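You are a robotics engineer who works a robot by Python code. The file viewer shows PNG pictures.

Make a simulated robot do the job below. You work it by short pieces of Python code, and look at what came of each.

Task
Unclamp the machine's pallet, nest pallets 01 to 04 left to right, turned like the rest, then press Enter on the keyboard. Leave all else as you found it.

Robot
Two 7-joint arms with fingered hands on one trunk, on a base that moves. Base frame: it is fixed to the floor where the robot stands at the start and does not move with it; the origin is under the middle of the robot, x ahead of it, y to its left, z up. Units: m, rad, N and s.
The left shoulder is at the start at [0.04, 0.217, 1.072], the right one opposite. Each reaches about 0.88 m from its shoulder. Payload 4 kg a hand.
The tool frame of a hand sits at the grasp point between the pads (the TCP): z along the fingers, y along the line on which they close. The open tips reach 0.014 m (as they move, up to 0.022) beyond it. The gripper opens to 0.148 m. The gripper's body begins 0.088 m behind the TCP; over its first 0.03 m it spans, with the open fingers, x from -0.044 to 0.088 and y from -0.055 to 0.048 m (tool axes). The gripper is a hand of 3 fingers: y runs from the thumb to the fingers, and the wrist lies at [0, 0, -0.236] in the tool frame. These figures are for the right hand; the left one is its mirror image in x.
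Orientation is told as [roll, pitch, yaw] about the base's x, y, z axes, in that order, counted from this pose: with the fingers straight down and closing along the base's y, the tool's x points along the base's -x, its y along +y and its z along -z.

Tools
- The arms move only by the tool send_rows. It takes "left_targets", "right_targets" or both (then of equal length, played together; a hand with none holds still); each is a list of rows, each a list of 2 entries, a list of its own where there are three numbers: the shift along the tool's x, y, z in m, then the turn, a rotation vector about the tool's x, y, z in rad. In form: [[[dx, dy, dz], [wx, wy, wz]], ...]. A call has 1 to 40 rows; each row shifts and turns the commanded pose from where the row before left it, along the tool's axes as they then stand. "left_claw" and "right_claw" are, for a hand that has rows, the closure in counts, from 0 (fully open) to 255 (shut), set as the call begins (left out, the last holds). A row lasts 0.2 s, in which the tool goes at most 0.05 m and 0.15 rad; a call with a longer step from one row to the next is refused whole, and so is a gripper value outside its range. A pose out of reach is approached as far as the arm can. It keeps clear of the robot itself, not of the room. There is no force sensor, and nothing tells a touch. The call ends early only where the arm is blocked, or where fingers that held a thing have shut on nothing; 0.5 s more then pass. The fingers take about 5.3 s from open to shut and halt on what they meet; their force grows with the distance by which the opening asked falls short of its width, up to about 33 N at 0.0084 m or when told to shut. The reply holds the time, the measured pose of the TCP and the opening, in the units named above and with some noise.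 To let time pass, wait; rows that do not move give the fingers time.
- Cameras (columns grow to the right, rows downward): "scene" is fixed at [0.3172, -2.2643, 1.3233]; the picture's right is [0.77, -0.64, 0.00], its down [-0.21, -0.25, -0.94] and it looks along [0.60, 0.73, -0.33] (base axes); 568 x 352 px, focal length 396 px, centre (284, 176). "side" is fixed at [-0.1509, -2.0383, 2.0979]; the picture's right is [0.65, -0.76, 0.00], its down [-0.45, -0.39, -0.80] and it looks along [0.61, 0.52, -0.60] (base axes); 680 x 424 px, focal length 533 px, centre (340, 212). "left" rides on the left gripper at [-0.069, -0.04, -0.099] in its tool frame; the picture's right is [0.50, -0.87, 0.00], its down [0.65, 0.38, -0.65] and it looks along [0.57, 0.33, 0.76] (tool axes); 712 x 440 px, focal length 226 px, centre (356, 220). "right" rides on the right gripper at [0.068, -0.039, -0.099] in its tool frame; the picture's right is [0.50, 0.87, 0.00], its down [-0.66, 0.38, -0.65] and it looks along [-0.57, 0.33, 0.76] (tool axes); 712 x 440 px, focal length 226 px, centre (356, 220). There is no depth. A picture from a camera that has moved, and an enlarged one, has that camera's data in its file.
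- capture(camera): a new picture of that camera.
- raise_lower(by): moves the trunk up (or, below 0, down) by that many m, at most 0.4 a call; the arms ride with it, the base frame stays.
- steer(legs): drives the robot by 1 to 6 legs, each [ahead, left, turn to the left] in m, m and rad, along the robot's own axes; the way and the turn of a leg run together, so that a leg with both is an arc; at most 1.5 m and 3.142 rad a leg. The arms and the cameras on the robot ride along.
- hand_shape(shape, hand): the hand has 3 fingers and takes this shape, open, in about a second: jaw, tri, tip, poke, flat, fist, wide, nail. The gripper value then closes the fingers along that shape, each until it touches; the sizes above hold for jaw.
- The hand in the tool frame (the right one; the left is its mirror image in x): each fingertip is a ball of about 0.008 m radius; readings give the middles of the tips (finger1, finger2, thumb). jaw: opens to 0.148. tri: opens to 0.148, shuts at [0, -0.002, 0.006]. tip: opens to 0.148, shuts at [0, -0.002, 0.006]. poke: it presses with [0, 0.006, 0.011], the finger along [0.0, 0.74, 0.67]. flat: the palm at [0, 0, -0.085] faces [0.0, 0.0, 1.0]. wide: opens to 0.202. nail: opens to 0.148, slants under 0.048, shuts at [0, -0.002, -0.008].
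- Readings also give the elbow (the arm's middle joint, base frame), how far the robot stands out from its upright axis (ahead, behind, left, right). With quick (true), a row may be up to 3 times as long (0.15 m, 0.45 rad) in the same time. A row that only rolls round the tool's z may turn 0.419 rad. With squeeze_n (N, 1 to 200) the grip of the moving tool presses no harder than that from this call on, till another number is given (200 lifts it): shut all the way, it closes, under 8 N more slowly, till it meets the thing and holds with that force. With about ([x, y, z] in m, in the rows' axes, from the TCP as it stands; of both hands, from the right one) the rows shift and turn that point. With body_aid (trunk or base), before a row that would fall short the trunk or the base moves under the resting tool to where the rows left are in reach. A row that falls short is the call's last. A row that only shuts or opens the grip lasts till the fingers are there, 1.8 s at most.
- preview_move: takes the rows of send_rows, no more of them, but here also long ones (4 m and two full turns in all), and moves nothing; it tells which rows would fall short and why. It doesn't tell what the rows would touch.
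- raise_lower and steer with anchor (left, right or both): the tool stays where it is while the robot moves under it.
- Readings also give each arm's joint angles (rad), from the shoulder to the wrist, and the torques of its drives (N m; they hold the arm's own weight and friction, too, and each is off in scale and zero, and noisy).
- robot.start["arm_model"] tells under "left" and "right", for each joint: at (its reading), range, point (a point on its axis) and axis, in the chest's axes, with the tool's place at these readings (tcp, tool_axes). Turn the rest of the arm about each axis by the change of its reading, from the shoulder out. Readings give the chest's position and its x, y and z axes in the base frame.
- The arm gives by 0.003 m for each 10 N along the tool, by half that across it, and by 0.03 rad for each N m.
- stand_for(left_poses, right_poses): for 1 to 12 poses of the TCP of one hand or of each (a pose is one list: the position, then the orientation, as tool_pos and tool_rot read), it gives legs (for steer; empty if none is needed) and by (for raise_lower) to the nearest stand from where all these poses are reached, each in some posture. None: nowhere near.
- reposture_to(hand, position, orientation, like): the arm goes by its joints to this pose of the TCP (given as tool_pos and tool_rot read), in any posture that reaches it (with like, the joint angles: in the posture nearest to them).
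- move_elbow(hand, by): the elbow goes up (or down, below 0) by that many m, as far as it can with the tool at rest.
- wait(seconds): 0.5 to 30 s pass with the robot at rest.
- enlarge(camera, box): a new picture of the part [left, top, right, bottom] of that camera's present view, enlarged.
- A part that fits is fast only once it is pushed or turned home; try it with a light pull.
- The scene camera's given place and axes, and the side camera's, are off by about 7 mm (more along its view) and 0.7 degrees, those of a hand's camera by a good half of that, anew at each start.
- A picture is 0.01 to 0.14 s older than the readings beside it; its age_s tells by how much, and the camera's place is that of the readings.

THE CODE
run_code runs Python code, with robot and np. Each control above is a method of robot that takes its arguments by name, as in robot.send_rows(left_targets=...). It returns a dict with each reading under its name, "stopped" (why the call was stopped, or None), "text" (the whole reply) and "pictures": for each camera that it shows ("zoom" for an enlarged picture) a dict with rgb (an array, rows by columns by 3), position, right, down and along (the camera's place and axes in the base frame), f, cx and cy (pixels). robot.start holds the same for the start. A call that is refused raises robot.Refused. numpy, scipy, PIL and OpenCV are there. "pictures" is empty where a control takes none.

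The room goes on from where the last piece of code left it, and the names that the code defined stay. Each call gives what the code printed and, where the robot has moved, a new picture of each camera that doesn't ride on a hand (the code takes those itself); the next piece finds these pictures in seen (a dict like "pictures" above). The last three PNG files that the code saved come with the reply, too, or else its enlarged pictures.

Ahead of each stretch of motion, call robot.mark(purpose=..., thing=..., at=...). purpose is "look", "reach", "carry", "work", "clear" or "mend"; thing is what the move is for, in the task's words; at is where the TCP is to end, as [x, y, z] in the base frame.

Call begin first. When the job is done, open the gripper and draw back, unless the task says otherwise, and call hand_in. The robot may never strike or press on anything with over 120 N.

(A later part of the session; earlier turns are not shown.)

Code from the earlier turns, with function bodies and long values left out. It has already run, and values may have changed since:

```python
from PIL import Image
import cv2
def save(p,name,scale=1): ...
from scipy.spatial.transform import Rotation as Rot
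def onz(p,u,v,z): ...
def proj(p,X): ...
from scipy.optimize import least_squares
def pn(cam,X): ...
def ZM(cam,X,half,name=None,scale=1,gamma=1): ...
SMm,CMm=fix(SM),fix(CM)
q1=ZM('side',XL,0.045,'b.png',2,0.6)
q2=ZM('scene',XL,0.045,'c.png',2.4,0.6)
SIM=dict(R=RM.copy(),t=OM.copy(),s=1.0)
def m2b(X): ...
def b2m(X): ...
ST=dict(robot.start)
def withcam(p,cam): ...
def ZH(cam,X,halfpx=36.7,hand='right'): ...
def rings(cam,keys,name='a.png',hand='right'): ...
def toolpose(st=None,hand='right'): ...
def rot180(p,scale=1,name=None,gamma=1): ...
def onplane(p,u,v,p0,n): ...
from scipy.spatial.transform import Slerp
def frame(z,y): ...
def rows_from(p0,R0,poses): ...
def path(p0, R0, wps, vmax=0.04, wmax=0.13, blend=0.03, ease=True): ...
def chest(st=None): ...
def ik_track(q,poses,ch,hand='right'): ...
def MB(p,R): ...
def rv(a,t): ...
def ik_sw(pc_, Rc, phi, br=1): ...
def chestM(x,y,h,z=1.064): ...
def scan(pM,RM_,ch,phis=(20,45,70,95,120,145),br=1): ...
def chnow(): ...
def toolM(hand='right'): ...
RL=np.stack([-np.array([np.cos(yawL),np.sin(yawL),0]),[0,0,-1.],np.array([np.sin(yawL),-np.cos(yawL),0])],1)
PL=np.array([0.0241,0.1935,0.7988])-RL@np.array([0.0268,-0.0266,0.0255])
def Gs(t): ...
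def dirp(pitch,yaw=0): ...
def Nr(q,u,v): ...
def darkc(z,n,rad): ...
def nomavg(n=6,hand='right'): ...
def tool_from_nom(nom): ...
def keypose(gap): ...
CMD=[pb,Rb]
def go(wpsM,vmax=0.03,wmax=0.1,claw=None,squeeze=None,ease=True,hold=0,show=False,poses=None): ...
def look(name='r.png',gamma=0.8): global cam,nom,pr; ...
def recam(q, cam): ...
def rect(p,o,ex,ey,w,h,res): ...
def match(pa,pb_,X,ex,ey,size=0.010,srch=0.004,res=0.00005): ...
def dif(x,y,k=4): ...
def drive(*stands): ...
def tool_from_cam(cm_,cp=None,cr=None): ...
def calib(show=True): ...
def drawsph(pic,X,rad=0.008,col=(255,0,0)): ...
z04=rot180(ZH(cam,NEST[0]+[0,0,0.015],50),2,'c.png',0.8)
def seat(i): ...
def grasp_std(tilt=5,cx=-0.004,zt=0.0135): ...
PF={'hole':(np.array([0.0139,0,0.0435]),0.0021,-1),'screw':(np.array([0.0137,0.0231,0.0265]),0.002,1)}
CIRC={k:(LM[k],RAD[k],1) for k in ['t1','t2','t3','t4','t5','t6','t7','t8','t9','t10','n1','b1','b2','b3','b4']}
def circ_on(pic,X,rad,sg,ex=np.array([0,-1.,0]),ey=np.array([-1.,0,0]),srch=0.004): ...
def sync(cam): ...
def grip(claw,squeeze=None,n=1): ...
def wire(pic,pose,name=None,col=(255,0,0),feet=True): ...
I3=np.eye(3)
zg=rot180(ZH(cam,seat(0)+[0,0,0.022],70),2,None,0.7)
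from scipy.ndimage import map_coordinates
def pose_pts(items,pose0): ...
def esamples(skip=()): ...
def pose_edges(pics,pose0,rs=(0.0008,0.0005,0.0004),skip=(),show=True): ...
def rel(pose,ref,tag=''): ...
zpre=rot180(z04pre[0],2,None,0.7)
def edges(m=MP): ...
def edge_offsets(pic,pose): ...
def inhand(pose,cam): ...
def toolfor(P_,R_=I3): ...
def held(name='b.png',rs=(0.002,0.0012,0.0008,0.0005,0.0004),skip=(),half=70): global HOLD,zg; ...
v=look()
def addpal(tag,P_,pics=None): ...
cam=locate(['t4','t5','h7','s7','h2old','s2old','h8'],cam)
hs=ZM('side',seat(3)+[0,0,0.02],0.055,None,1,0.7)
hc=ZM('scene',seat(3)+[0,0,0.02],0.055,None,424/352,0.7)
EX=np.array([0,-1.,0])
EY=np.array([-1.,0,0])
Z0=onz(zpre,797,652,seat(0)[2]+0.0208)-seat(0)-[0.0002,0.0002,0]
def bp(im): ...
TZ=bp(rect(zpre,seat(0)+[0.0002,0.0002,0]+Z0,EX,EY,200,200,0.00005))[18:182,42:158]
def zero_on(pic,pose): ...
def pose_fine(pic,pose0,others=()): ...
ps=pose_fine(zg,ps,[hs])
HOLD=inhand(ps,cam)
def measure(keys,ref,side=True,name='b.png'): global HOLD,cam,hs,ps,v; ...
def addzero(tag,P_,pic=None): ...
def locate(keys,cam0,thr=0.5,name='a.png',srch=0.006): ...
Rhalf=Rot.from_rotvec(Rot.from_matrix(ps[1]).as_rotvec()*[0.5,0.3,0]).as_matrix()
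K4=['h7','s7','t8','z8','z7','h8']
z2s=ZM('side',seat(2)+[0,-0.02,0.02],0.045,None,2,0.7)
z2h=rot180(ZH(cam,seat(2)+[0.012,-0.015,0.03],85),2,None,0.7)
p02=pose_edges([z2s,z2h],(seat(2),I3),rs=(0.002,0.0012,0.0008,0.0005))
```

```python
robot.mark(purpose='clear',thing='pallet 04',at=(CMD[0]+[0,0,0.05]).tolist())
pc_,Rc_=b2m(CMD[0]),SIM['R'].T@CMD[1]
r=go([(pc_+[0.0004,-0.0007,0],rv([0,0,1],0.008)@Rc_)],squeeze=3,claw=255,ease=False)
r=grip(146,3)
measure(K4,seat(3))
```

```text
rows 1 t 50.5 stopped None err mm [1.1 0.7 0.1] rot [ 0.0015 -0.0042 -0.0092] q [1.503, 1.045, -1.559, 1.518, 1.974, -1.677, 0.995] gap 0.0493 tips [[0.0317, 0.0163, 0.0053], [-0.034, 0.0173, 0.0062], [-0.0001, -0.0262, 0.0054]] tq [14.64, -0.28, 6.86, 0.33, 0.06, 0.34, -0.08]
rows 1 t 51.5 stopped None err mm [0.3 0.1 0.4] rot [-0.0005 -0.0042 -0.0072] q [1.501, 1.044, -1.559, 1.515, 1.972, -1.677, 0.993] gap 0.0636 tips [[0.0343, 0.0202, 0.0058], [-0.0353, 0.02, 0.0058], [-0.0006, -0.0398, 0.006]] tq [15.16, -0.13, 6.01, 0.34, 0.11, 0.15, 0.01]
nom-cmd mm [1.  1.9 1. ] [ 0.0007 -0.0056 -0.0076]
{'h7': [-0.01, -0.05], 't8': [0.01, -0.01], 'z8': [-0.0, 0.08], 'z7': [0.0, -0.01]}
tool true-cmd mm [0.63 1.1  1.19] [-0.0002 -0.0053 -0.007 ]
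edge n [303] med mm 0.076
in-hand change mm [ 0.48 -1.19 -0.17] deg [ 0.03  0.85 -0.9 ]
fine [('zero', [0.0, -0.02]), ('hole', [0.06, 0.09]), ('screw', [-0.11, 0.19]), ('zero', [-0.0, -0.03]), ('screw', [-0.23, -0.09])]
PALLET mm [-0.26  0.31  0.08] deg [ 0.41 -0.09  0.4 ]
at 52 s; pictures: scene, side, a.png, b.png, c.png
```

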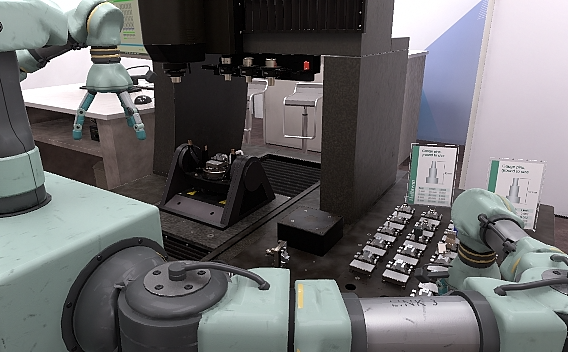

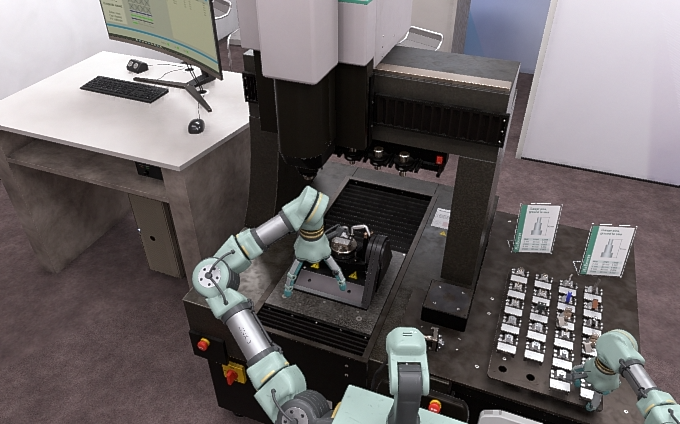

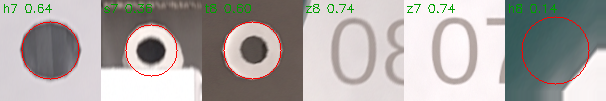

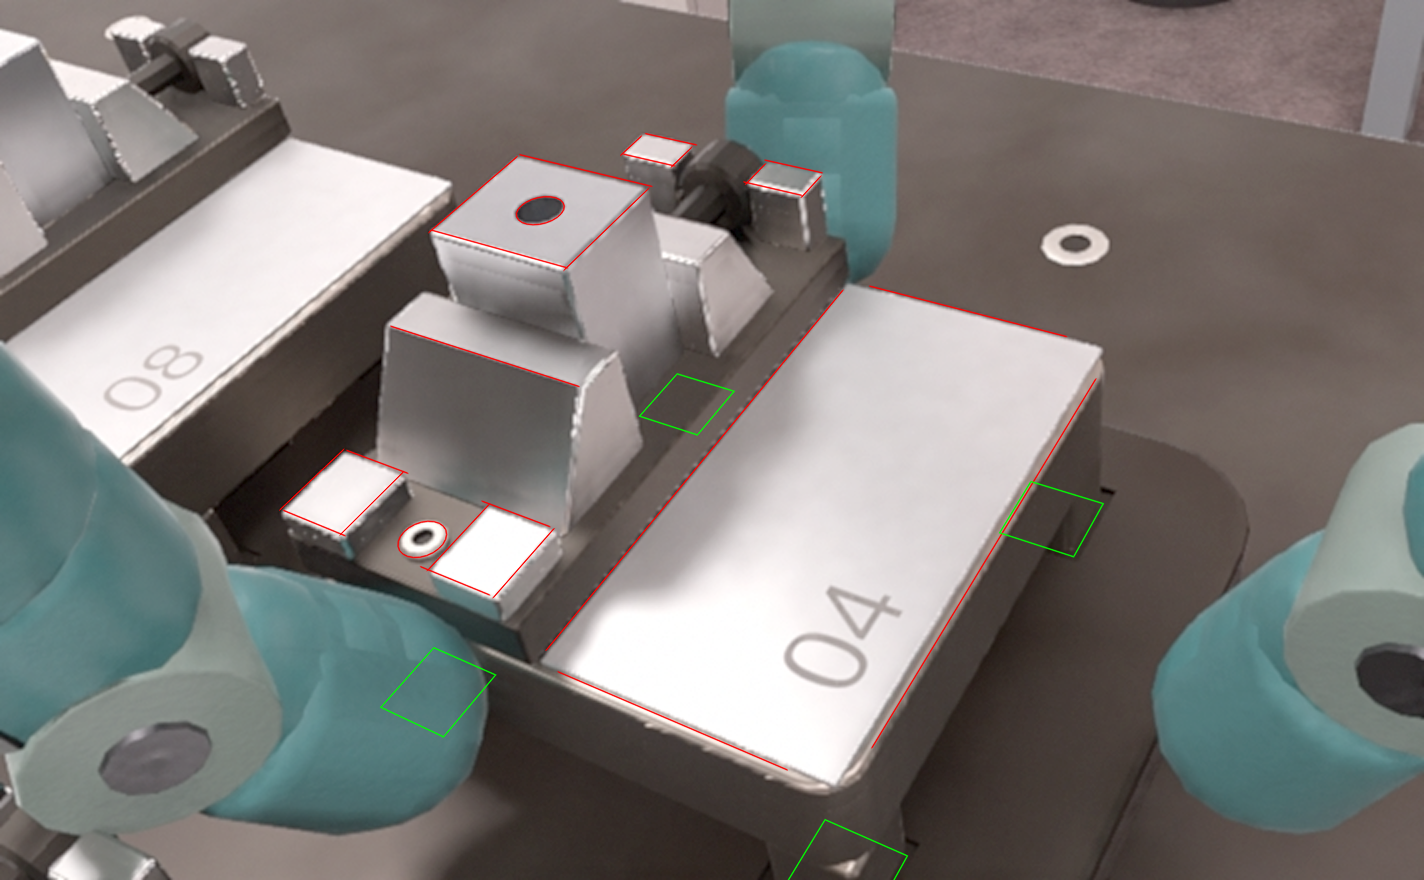

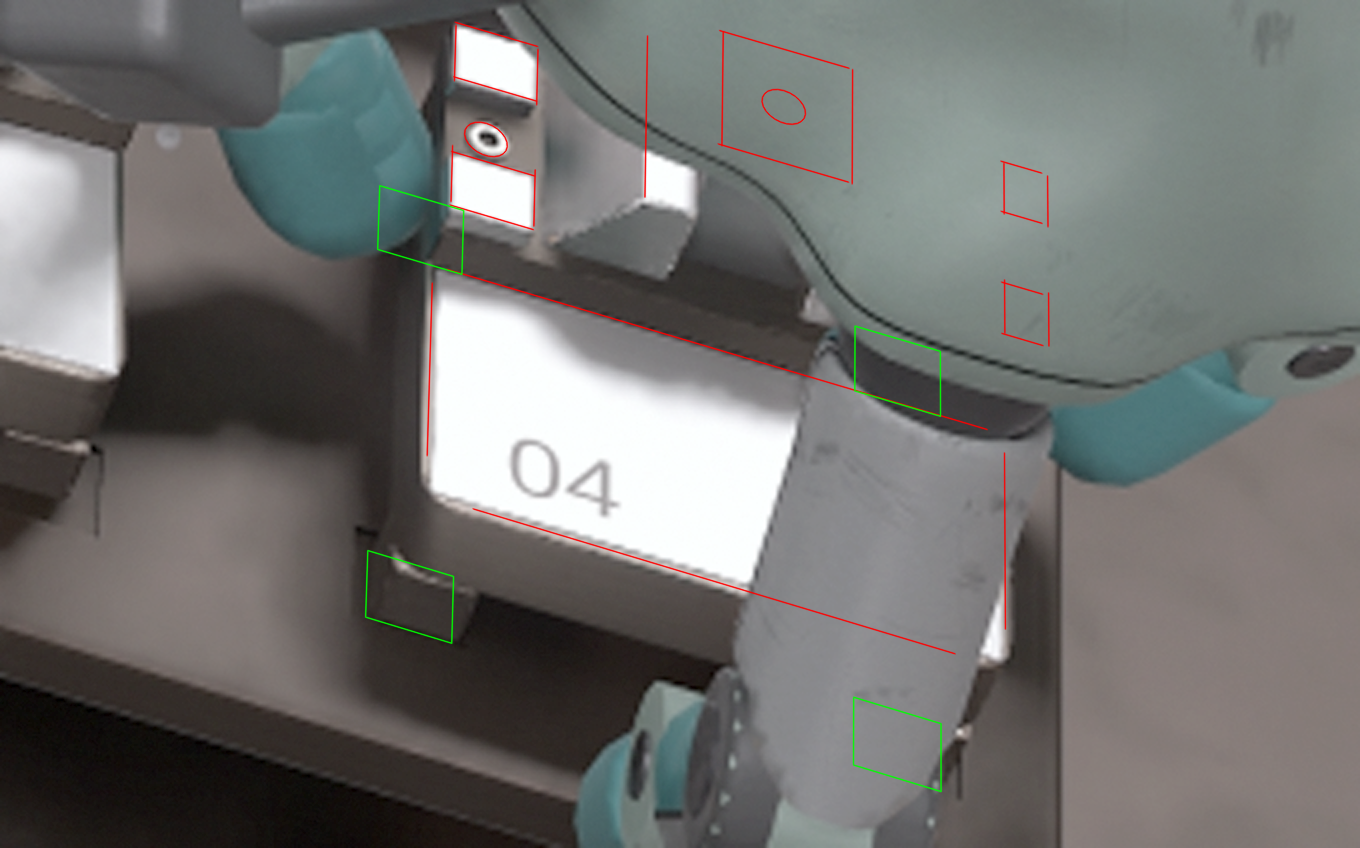

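```python
sync(cam)
PLf=pose_edges([q2],(PL,RL),rs=(0.0008,0.0005),skip=('top_f','top_l','junc','screw','sl_','j_l'));print(PLf[0]-PL,np.degrees(Rot.from_matrix(PLf[1]@RL.T).as_rotvec()))
Image.fromarray(np.hstack([wire(q1,(PL,RL))['rgb'][:845,250:1000],wire(q2,(PL,RL))['rgb'][:845,300:1000]])).save('a.png')
thv=np.radians(28);Gv=frame([0,np.sin(thv),-np.cos(thv)],[0,np.cos(thv),np.sin(thv)])
gv=np.array([0.0139,0,0.0335])-0.0095*Gv[:,1]-0.006*Gv[:,2]
TV=(PL+RL@gv,RL@Gv);print(TV)
pc_,Rc_=b2m(CMD[0]),SIM['R'].T@CMD[1]
def sl(Ra,Rb,s): return Slerp([0,1],Rot.from_matrix([Ra,Rb]))(s).as_matrix()
wpL=[(pc_+[0,-0.0005,0.016],Rc_,0.005),(pc_+[-0.003,0,0.045],Rc_,0.015),(np.array([-0.015,-0.17,0.89]),sl(Rc_,TV[1],0.15)),(np.array([0.02,0.04,0.885]),sl(Rc_,TV[1],0.7)),(TV[0]-0.075*TV[1][:,2]+[0,0,0.005],TV[1]),(TV[0]-0.04*TV[1][:,2],TV[1],0.015)]
pp=path(CMD[0],CMD[1],[MB(w[0],w[1])+tuple(w[2:]) for w in wpL+[TV+(0.015,)]],0.028,0.11)
print(len(pp),robot.preview_move(right_targets=rows_from(CMD[0],CMD[1],pp))['text'])
for (q,e_,el),(p_,_) in list(zip(ik_track(ST['right_joint angles'],pp,chest()),pp))[::2]: print(b2m(p_),q.round(2),round(e_,2),el.round(2))
scan(*TV,chnow(),(30,45,60,75,90),-1)
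scan(seat(0)+gv,Gv,chnow(),(30,45,60,75,90),-1)
```

```text
edge n [110] med mm 0.077
[-0.0188 -0.0109  0.0137] [1.5731 0.1405 0.9826]
(array([0.0382, 0.1867, 0.7834]), array([[ 0.9883,  0.0715, -0.1344],
       [ 0.1522, -0.464 ,  0.8727],
       [ 0.    , -0.8829, -0.4695]]))
30 every row is in reach
right fingertips at the last pose, as now bent (base frame): [[0.901, -1.571, 0.768], [0.84, -1.604, 0.768], [0.858, -1.562, 0.821]]
[-0.0061 -0.2443  0.8031] [ 1.5   1.03 -1.56  1.51  1.98 -1.68  1.  ] 0.0 [-0.3  -0.34  1.05]
[-0.0061 -0.2446  0.8115] [ 1.52  1.03 -1.56  1.51  1.99 -1.7   1.  ] 0.0 [-0.3  -0.34  1.06]
[-0.0072 -0.2446  0.8285] [ 1.56  1.04 -1.56  1.51  2.03 -1.74  1.02] 0.0 [-0.3  -0.34  1.06]
[-0.0105 -0.2265  0.8567] [ 1.63  1.01 -1.58  1.51  2.14 -1.83  1.13] 0.0 [-0.29 -0.34  1.08]
[-0.0136 -0.1801  0.8827] [ 1.71  0.93 -1.64  1.46  2.34 -1.91  1.33] 0.0 [-0.27 -0.32  1.1 ]
[-0.009  -0.1341  0.8891] [ 1.73  0.83 -1.67  1.36  2.5  -1.92  1.47] 0.0 [-0.25 -0.29  1.11]
[-0.0014 -0.0886  0.8881] [ 1.71  0.74 -1.69  1.24  2.64 -1.91  1.58] 0.0 [-0.22 -0.27  1.1 ]
[ 0.0061 -0.0431  0.887 ] [ 1.68  0.66 -1.7   1.13  2.77 -1.87  1.69] 0.0 [-0.21 -0.24  1.1 ]
[0.0137 0.0024 0.8859] [ 1.63  0.59 -1.68  1.06  2.86 -1.82  1.8 ] 0.0 [-0.19 -0.22  1.08]
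[0.0222 0.0447 0.8793] [ 1.52  0.55 -1.54  1.    2.86 -1.78  1.94] 0.0 [-0.19 -0.21  1.05]
[0.0332 0.0779 0.8564] [ 1.42  0.5  -1.46  0.94  2.86 -1.68  2.  ] 0.0 [-0.18 -0.19  1.02]
[0.0441 0.11   0.8322] [ 1.32  0.46 -1.4   0.9   2.86 -1.56  2.03] 0.0 [-0.18 -0.18  0.99]
[0.0459 0.1369 0.8127] [ 1.27  0.42 -1.4   0.89  2.85 -1.46  2.02] 0.0 [-0.18 -0.17  0.97]
[0.0421 0.1614 0.7971] [ 1.24  0.38 -1.4   0.89  2.81 -1.4   2.  ] 0.0 [-0.18 -0.15  0.96]
[0.0387 0.1834 0.7852] [ 1.23  0.35 -1.41  0.89  2.78 -1.35  1.98] 0.0 [-0.18 -0.14  0.95]
   30 ('0.55', [0.96, 0.15, -0.51, 0.87, 2.15, -1.85, 2.35], [-0.2, -0.08, 0.88], '0.610')
   45 ('0.56', [1.02, 0.22, -0.76, 0.87, 2.31, -1.68, 2.26], [-0.2, -0.1, 0.9], '0.610')
   60 ('0.38', [1.1, 0.28, -1.02, 0.87, 2.48, -1.53, 2.15], [-0.19, -0.12, 0.92], '0.610')
   75 ('0.17', [1.19, 0.32, -1.29, 0.87, 2.69, -1.4, 2.03], [-0.18, -0.13, 0.94], '0.610')
   90 ('-0.07', [1.29, 0.33, -1.57, 0.87, 2.93, -1.3, 1.89], [-0.17, -0.13, 0.97], '0.610')
   30 ('0.38', [0.96, 0.43, -0.4, 1.35, 2.15, -2.48, -0.07], [-0.22, -0.18, 0.89], '0.543')
   45 ('0.69', [1.04, 0.55, -0.66, 1.35, 2.14, -2.17, -0.23], [-0.23, -0.22, 0.92], '0.543')
   60 ('0.68', [1.16, 0.65, -0.95, 1.35, 2.18, -1.9, -0.36], [-0.23, -0.24, 0.96], '0.543')
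   75 ('0.60', [1.32, 0.71, -1.27, 1.35, 2.26, -1.65, -0.49], [-0.23, -0.26, 1.0], '0.543')
   90 ('0.49', [1.51, 0.73, -1.61, 1.35, 2.37, -1.43, -0.63], [-0.22, -0.26, 1.05], '0.543')
at 52 s; pictures: scene, side, a.png
```

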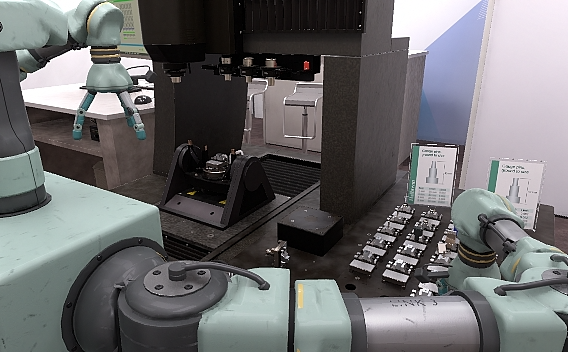

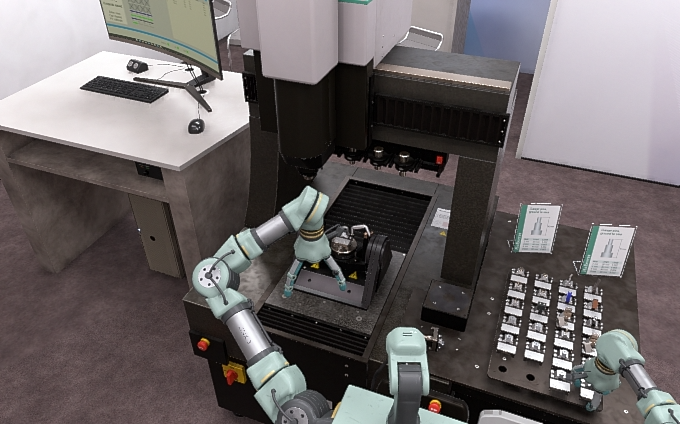

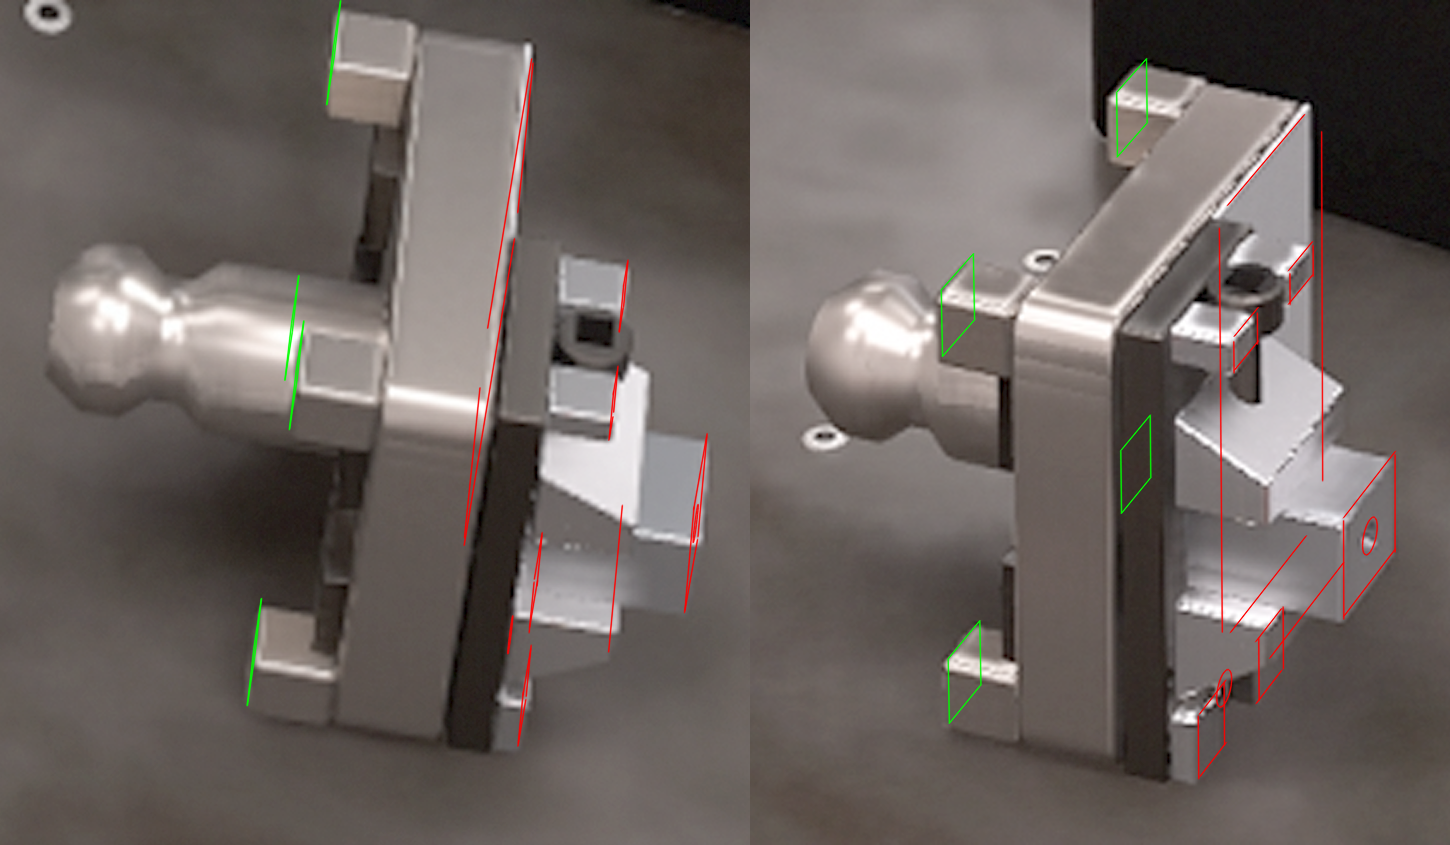

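```python
robot.mark(purpose='clear',thing='pallet 04',at=m2b(wpL[1][0]).tolist())
r=go(wpL[:2])
robot.mark(purpose='reach',thing='pallet 01 lying on the table',at=m2b(TV[0]).tolist())
r=go(wpL[2:],vmax=0.028,wmax=0.11,claw=150,squeeze=20)
print(b2m(ST['right_elbow']))
v=look()
f4s=ZM('side',seat(3)+[0,0.04,0.02],0.05,None,2,0.7);f4c=ZM('scene',seat(3)+[0,0.04,0.02],0.05,None,2.4,0.7)
wire(wire(f4s,(seat(3),I3)),(seat(2),I3),'b.png');wire(wire(f4c,(seat(3),I3)),(seat(2),I3),'c.png');
```

```text
rows 8 t 53.7 stopped None err mm [-0.  -0.8 -0.8] rot [-0.0003  0.0011 -0.0002] q [1.595, 1.054, -1.557, 1.534, 2.066, -1.794, 1.045] gap 0.0635 tips [[0.0349, 0.0189, 0.0062], [-0.0342, 0.0204, 0.0067], [-0.0006, -0.0398, 0.006]] tq [14.77, -0.31, 6.29, -0.08, 0.12, -0.03, -0.08]
rows 22 t 59.0 stopped None err mm [-1.7 -1.  -1.2] rot [-0.0009  0.0005  0.0069] q [1.101, 0.363, -0.988, 0.925, 2.525, -1.611, 2.201] gap 0.0616 tips [[0.0335, 0.0192, 0.0057], [-0.0334, 0.0186, 0.006], [-0.0002, -0.0376, 0.006]] tq [19.38, 1.36, 4.77, 3.06, 0.81, 0.28, -0.03]
[-0.1944 -0.1488  0.9213]
nom-cmd mm [-1.8 -0.4 -2.8] [-0.0014  0.0002  0.0077]
at 59 s; pictures: scene, side, r.png, b.png, c.png
```

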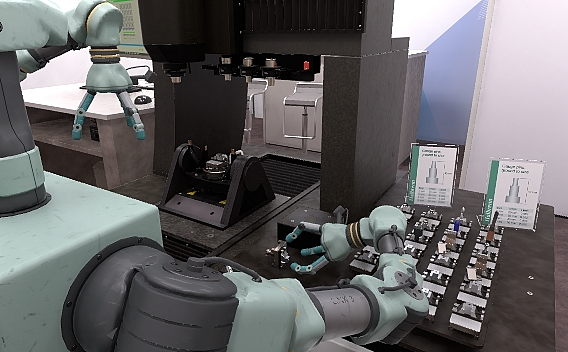

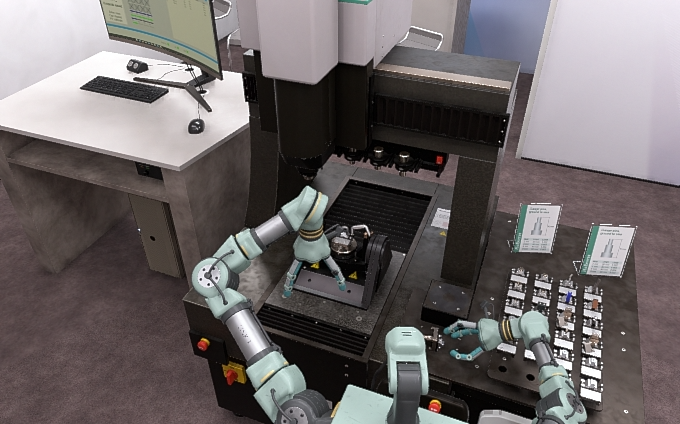

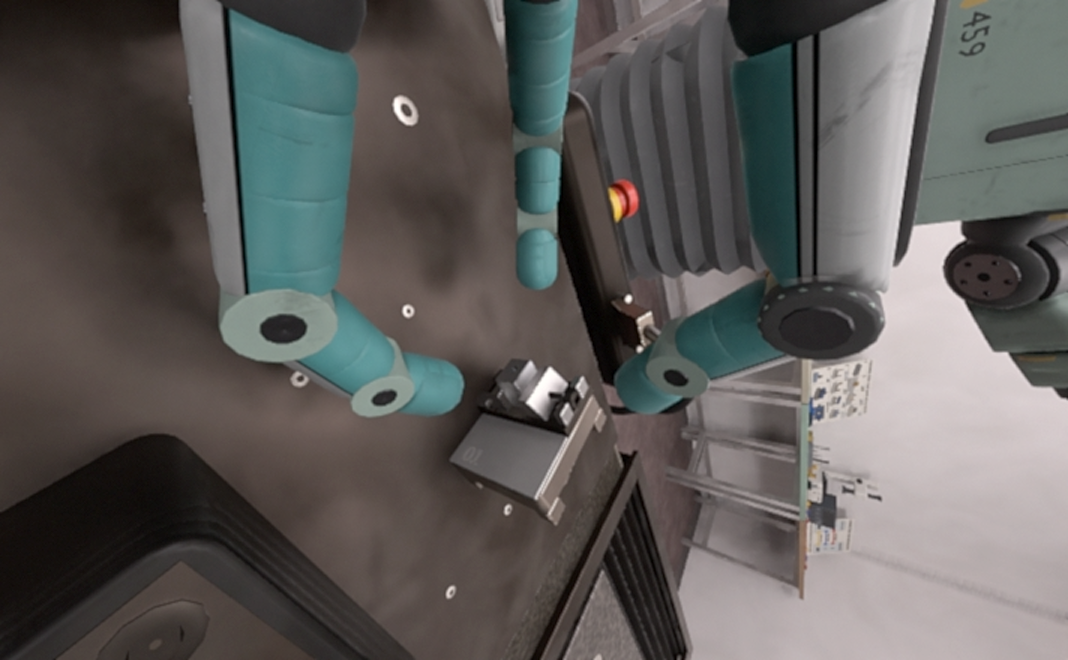

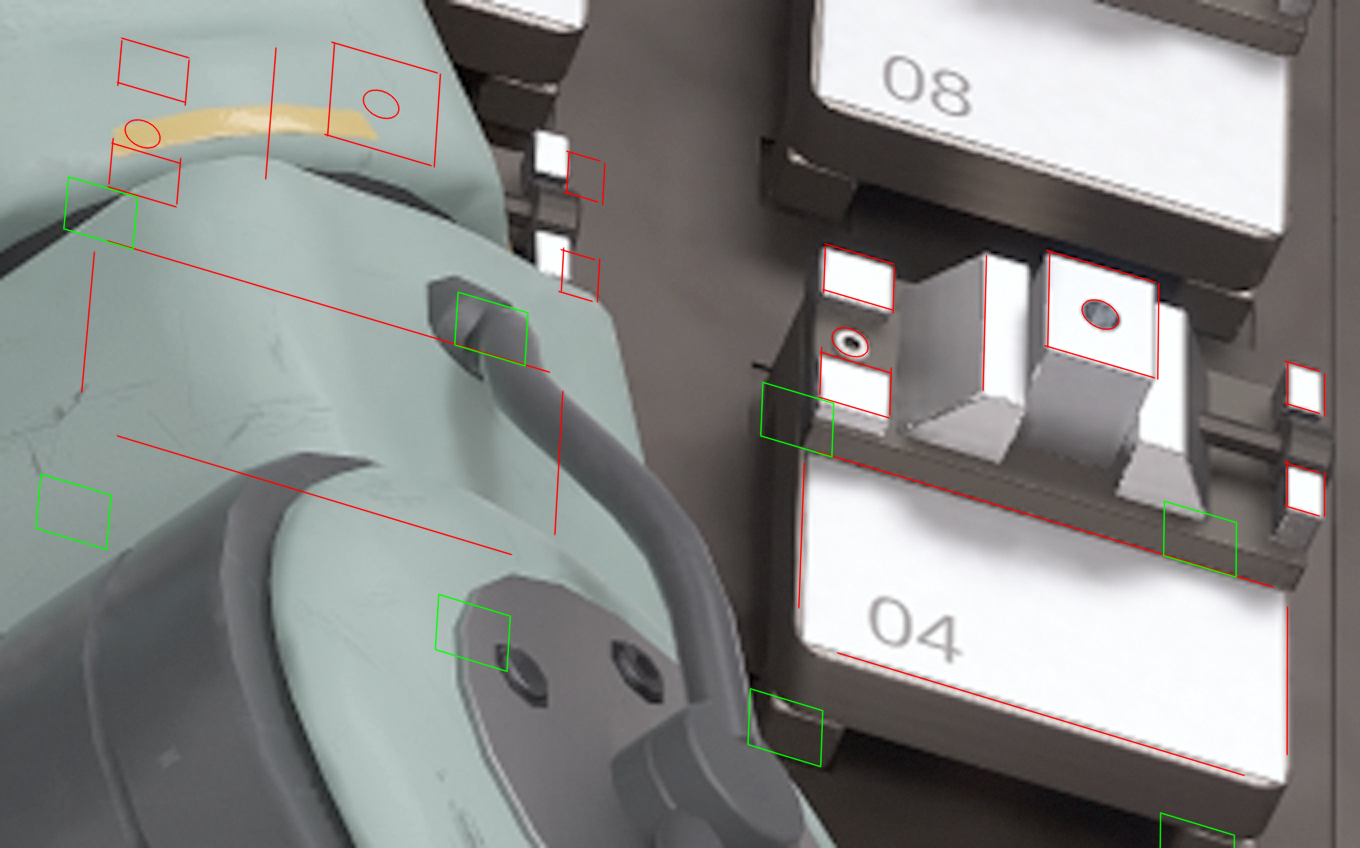

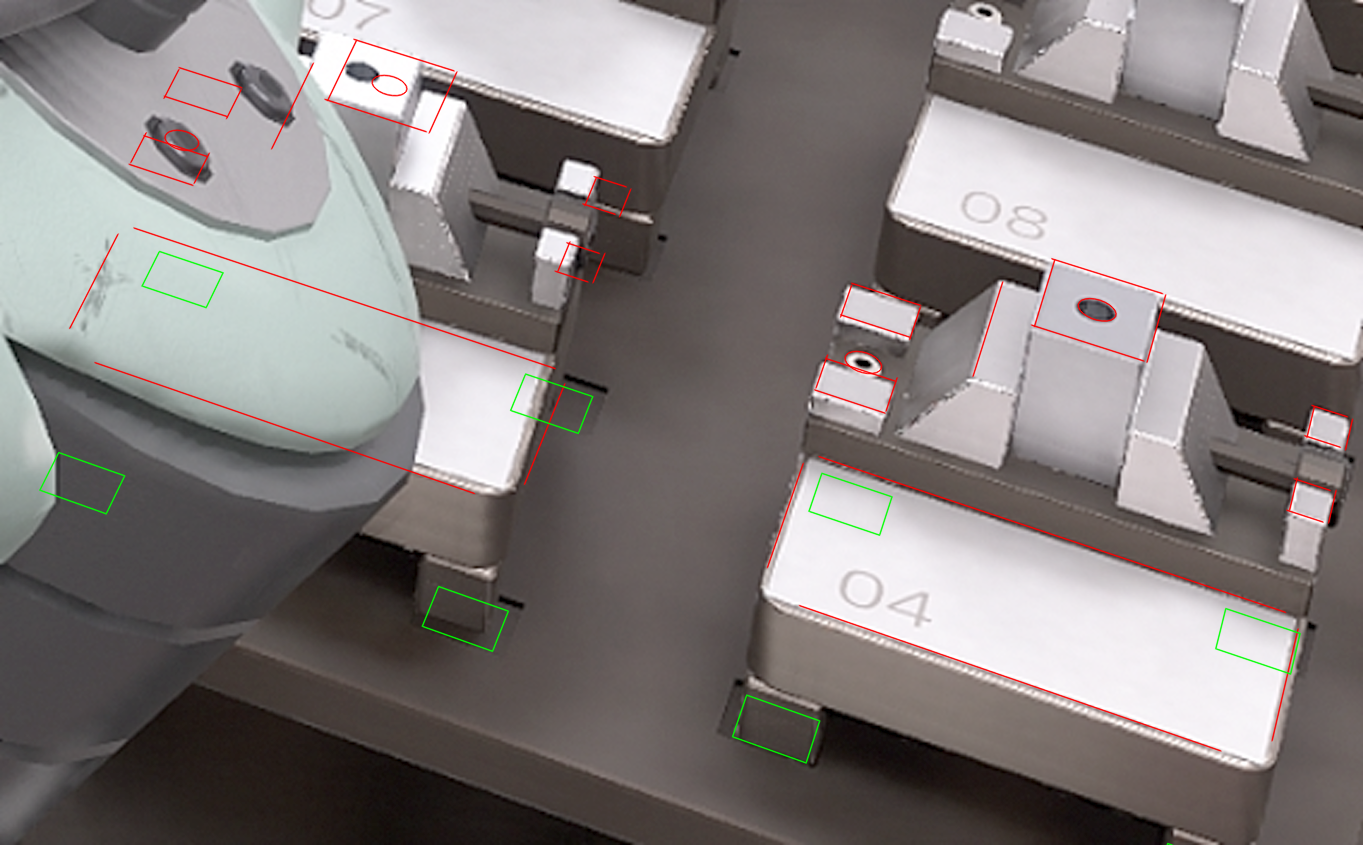

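```python
addpal('4',seat(3),(f4s,f4c));addzero('4',seat(3),f4s)
cam=locate(['t1','t7','t9','t10','t6'],cam,name=None)
zl=rot180(ZH(cam,PL+RL@[0,0,0.022],60),2,None,0.6);wire(zl,(PL,RL),'a.png')
def fixedviews(X,half=0.05,pose=None,tips=True):
    global hs,hc
    p,R=tool_from_cam(cam)
    hs=ZM('side',X,half,None,2,0.7);hc=ZM('scene',X,half,None,2.4,0.7)
    for q,nm in ((hs,'b.png'),(hc,'c.png')):
        q=dict(q,rgb=q['rgb'].copy()) if pose is None else wire(q,pose)
        if tips:
            for tp in ST['right_fingertips']: drawsph(q,p+R@np.array(tp),col=(255,255,0))
        save(q,nm)
fixedviews(PL+[0,-0.05,0.02],0.07,(PL,RL))
```

```text
4 hole [-0.32  0.03  0.15] [0.11 0.11] 0.63 0.62
4 screw [-0.37 -0.17  0.02] [0.06 0.06] 0.55 0.45
4 [-0.35 -0.1   0.  ] 0.96
{'t1': [0.01, 0.02], 't7': [-0.03, -0.03], 't9': [-0.01, -0.01], 't10': [0.02, 0.01]}
tool true-cmd mm [-0.85  0.47 -0.88] [-0.0013  0.0006  0.0076]
at 59 s; pictures: a.png, b.png, c.png
```

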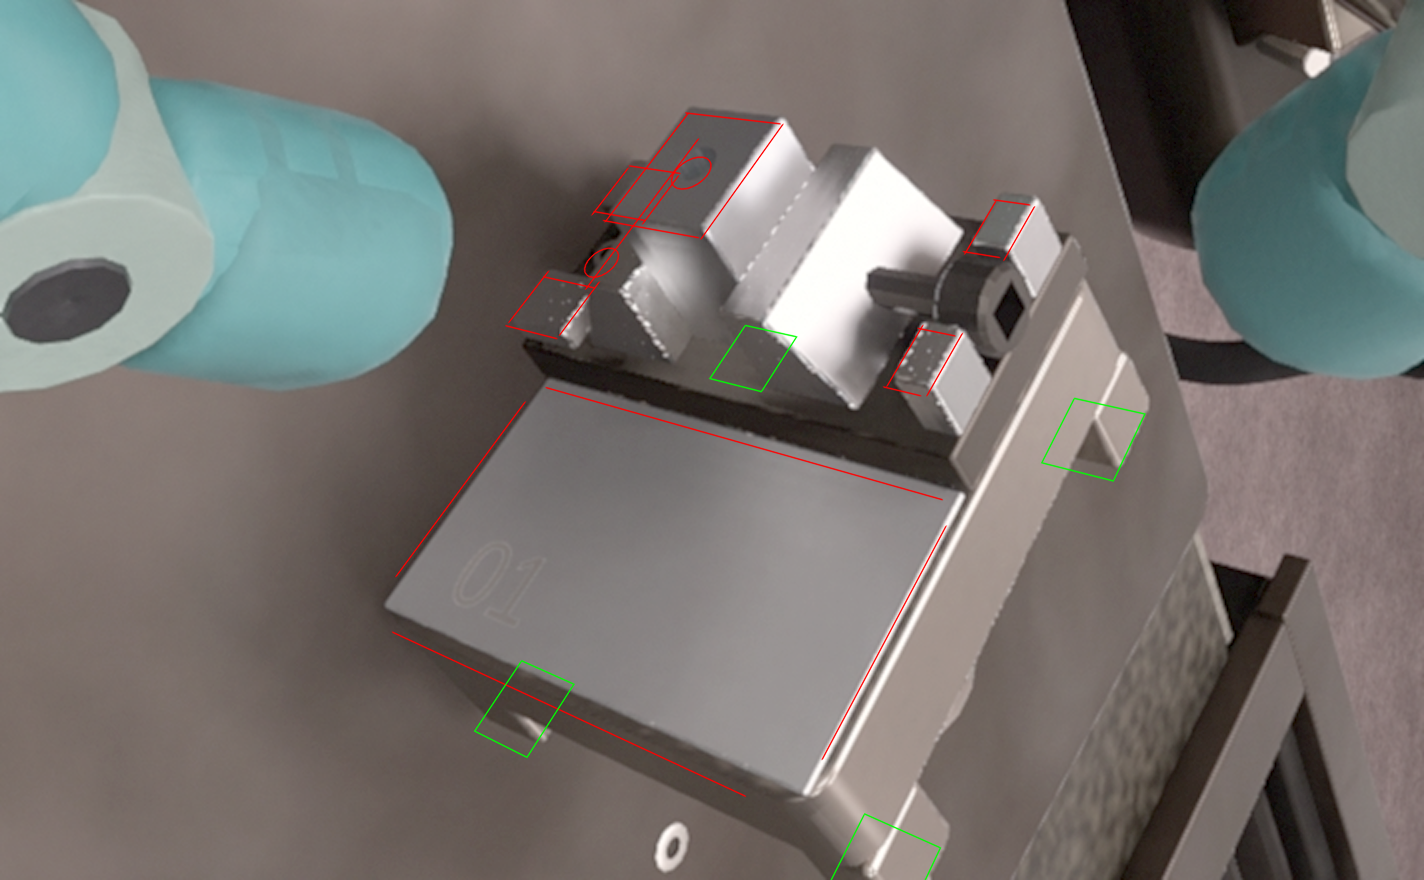

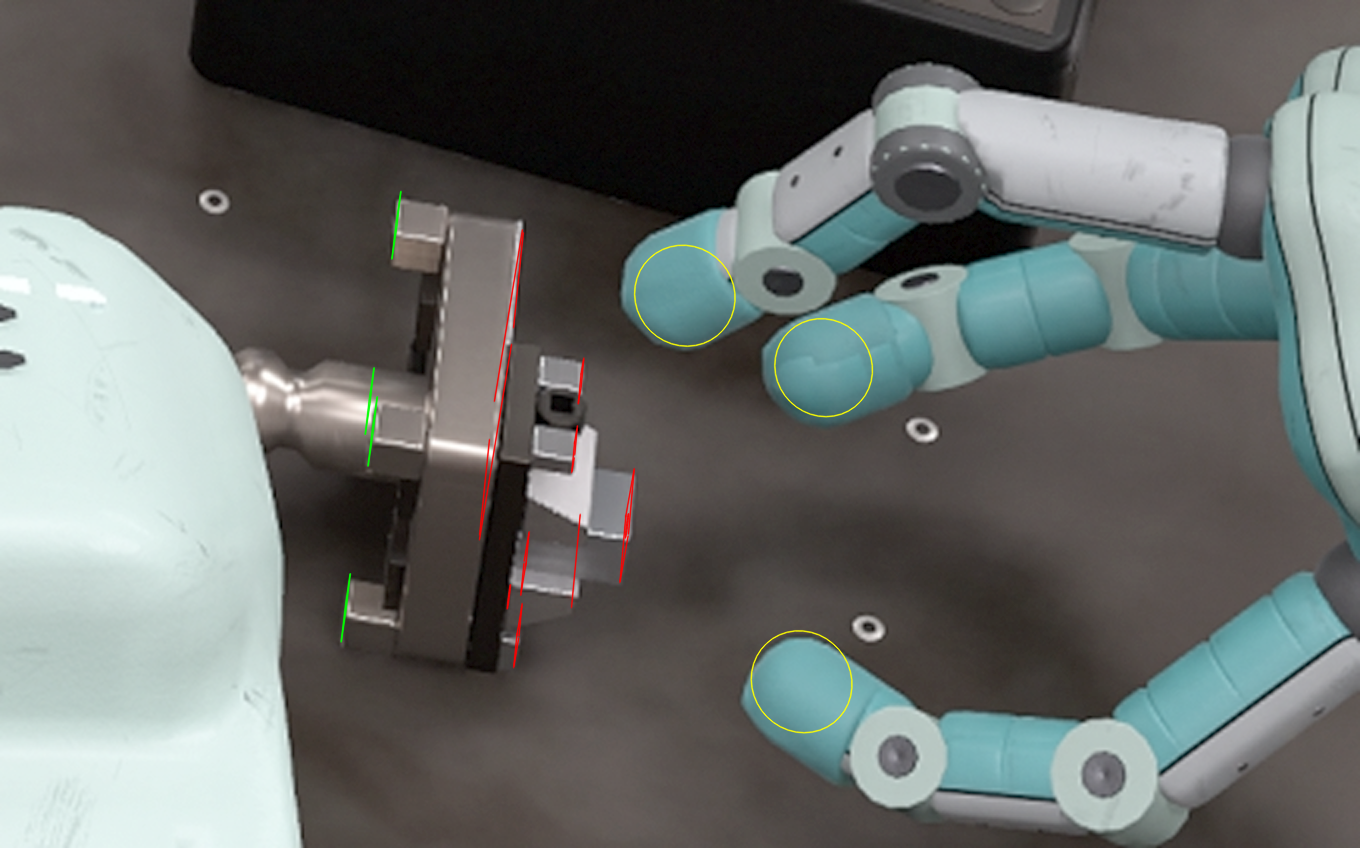

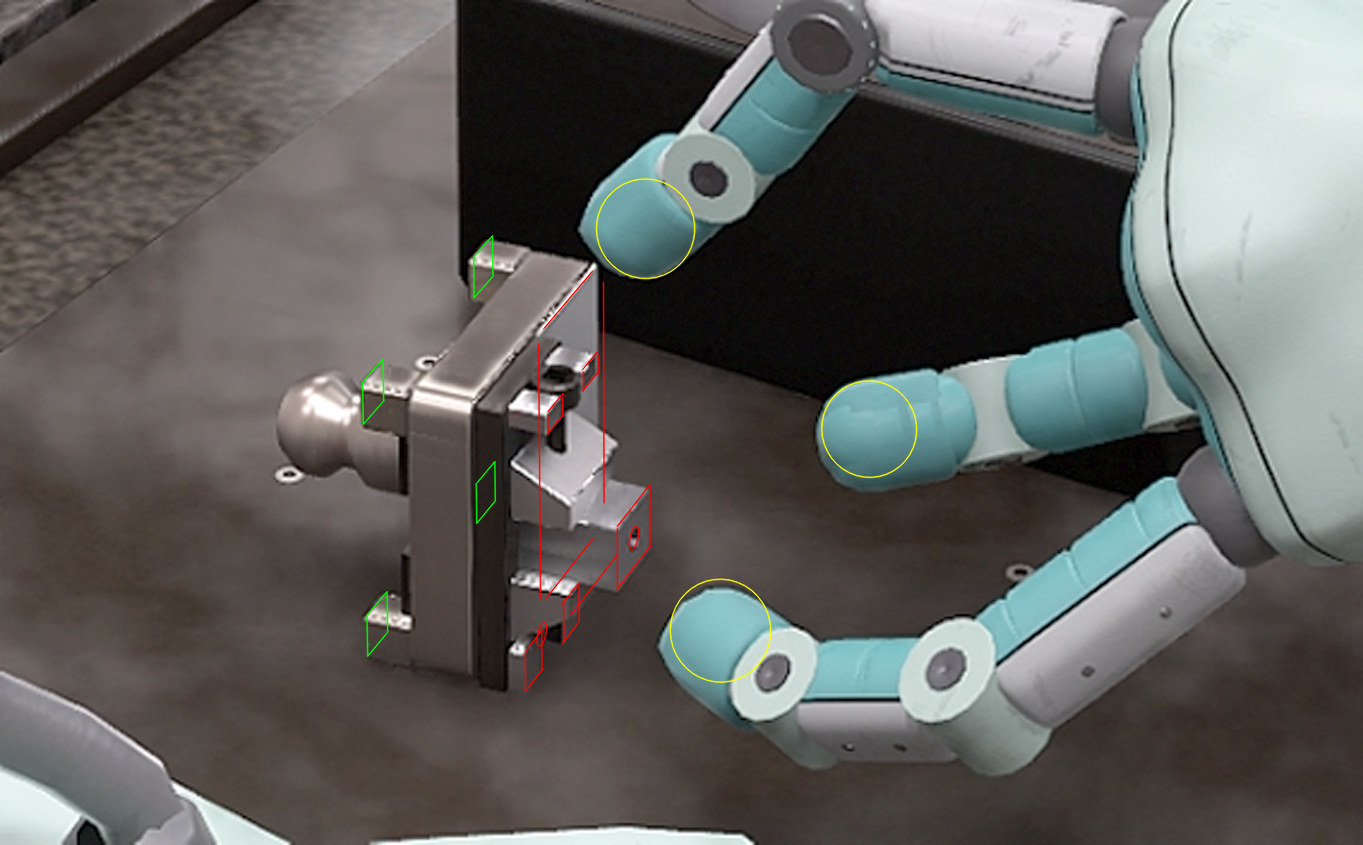

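```python
sync(cam)
PL=PL+RL@[0.0007,0,-0.0002]
gv=np.array([0.0139,0,0.0343])-0.010*Gv[:,1]-0.006*Gv[:,2];TV=(PL+RL@gv,RL@Gv)
robot.mark(purpose='reach',thing='pallet 01 lying on the table',at=m2b(TV[0]).tolist())
r=go([TV],vmax=0.008,claw=160,squeeze=20)
r=grip(255,20)
v=look(None);cam=locate(['t1','t7','t9','t10','t6'],cam,name=None)
zl=rot180(ZH(cam,PL+RL@[0,0,0.022],75),2,None,0.6);wire(zl,(PL,RL),'a.png')
fixedviews(PL+[0,-0.025,0.01],0.05,(PL,RL))
```

```text
rows 7 t 60.8 stopped None err mm [ 0.  -1.5 -1.5] rot [-0.0019  0.0004 -0.0011] q [1.072, 0.312, -0.998, 0.937, 2.457, -1.527, 2.19] gap 0.054 tips [[0.0288, 0.0174, 0.0061], [-0.0313, 0.0174, 0.0065], [0.0011, -0.0354, 0.0059]] tq [20.1, 0.28, 4.61, 3.4, 0.73, 0.29, -0.05]
rows 1 t 62.9 stopped None err mm [ 0.1 -2.6  1. ] rot [-0.0001  0.0017 -0.0011] q [1.072, 0.314, -0.998, 0.939, 2.459, -1.529, 2.19] gap 0.0275 tips [[0.0133, 0.0069, 0.0061], [-0.0141, 0.0085, 0.0055], [0.0002, -0.0264, 0.0046]] tq [18.81, 0.19, 3.95, 3.0, 0.52, 0.16, 0.01]
nom-cmd mm [-0.3 -0.9  1.5] [-0.0004  0.0012 -0.0014]
{'t9': [-0.03, -0.0], 't10': [0.03, 0.02], 't6': [0.01, -0.02]}
tool true-cmd mm [ 0.11 -0.97  0.86] [-0.0005  0.0015 -0.001 ]
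at 63 s; pictures: scene, side, a.png, b.png, c.png
```

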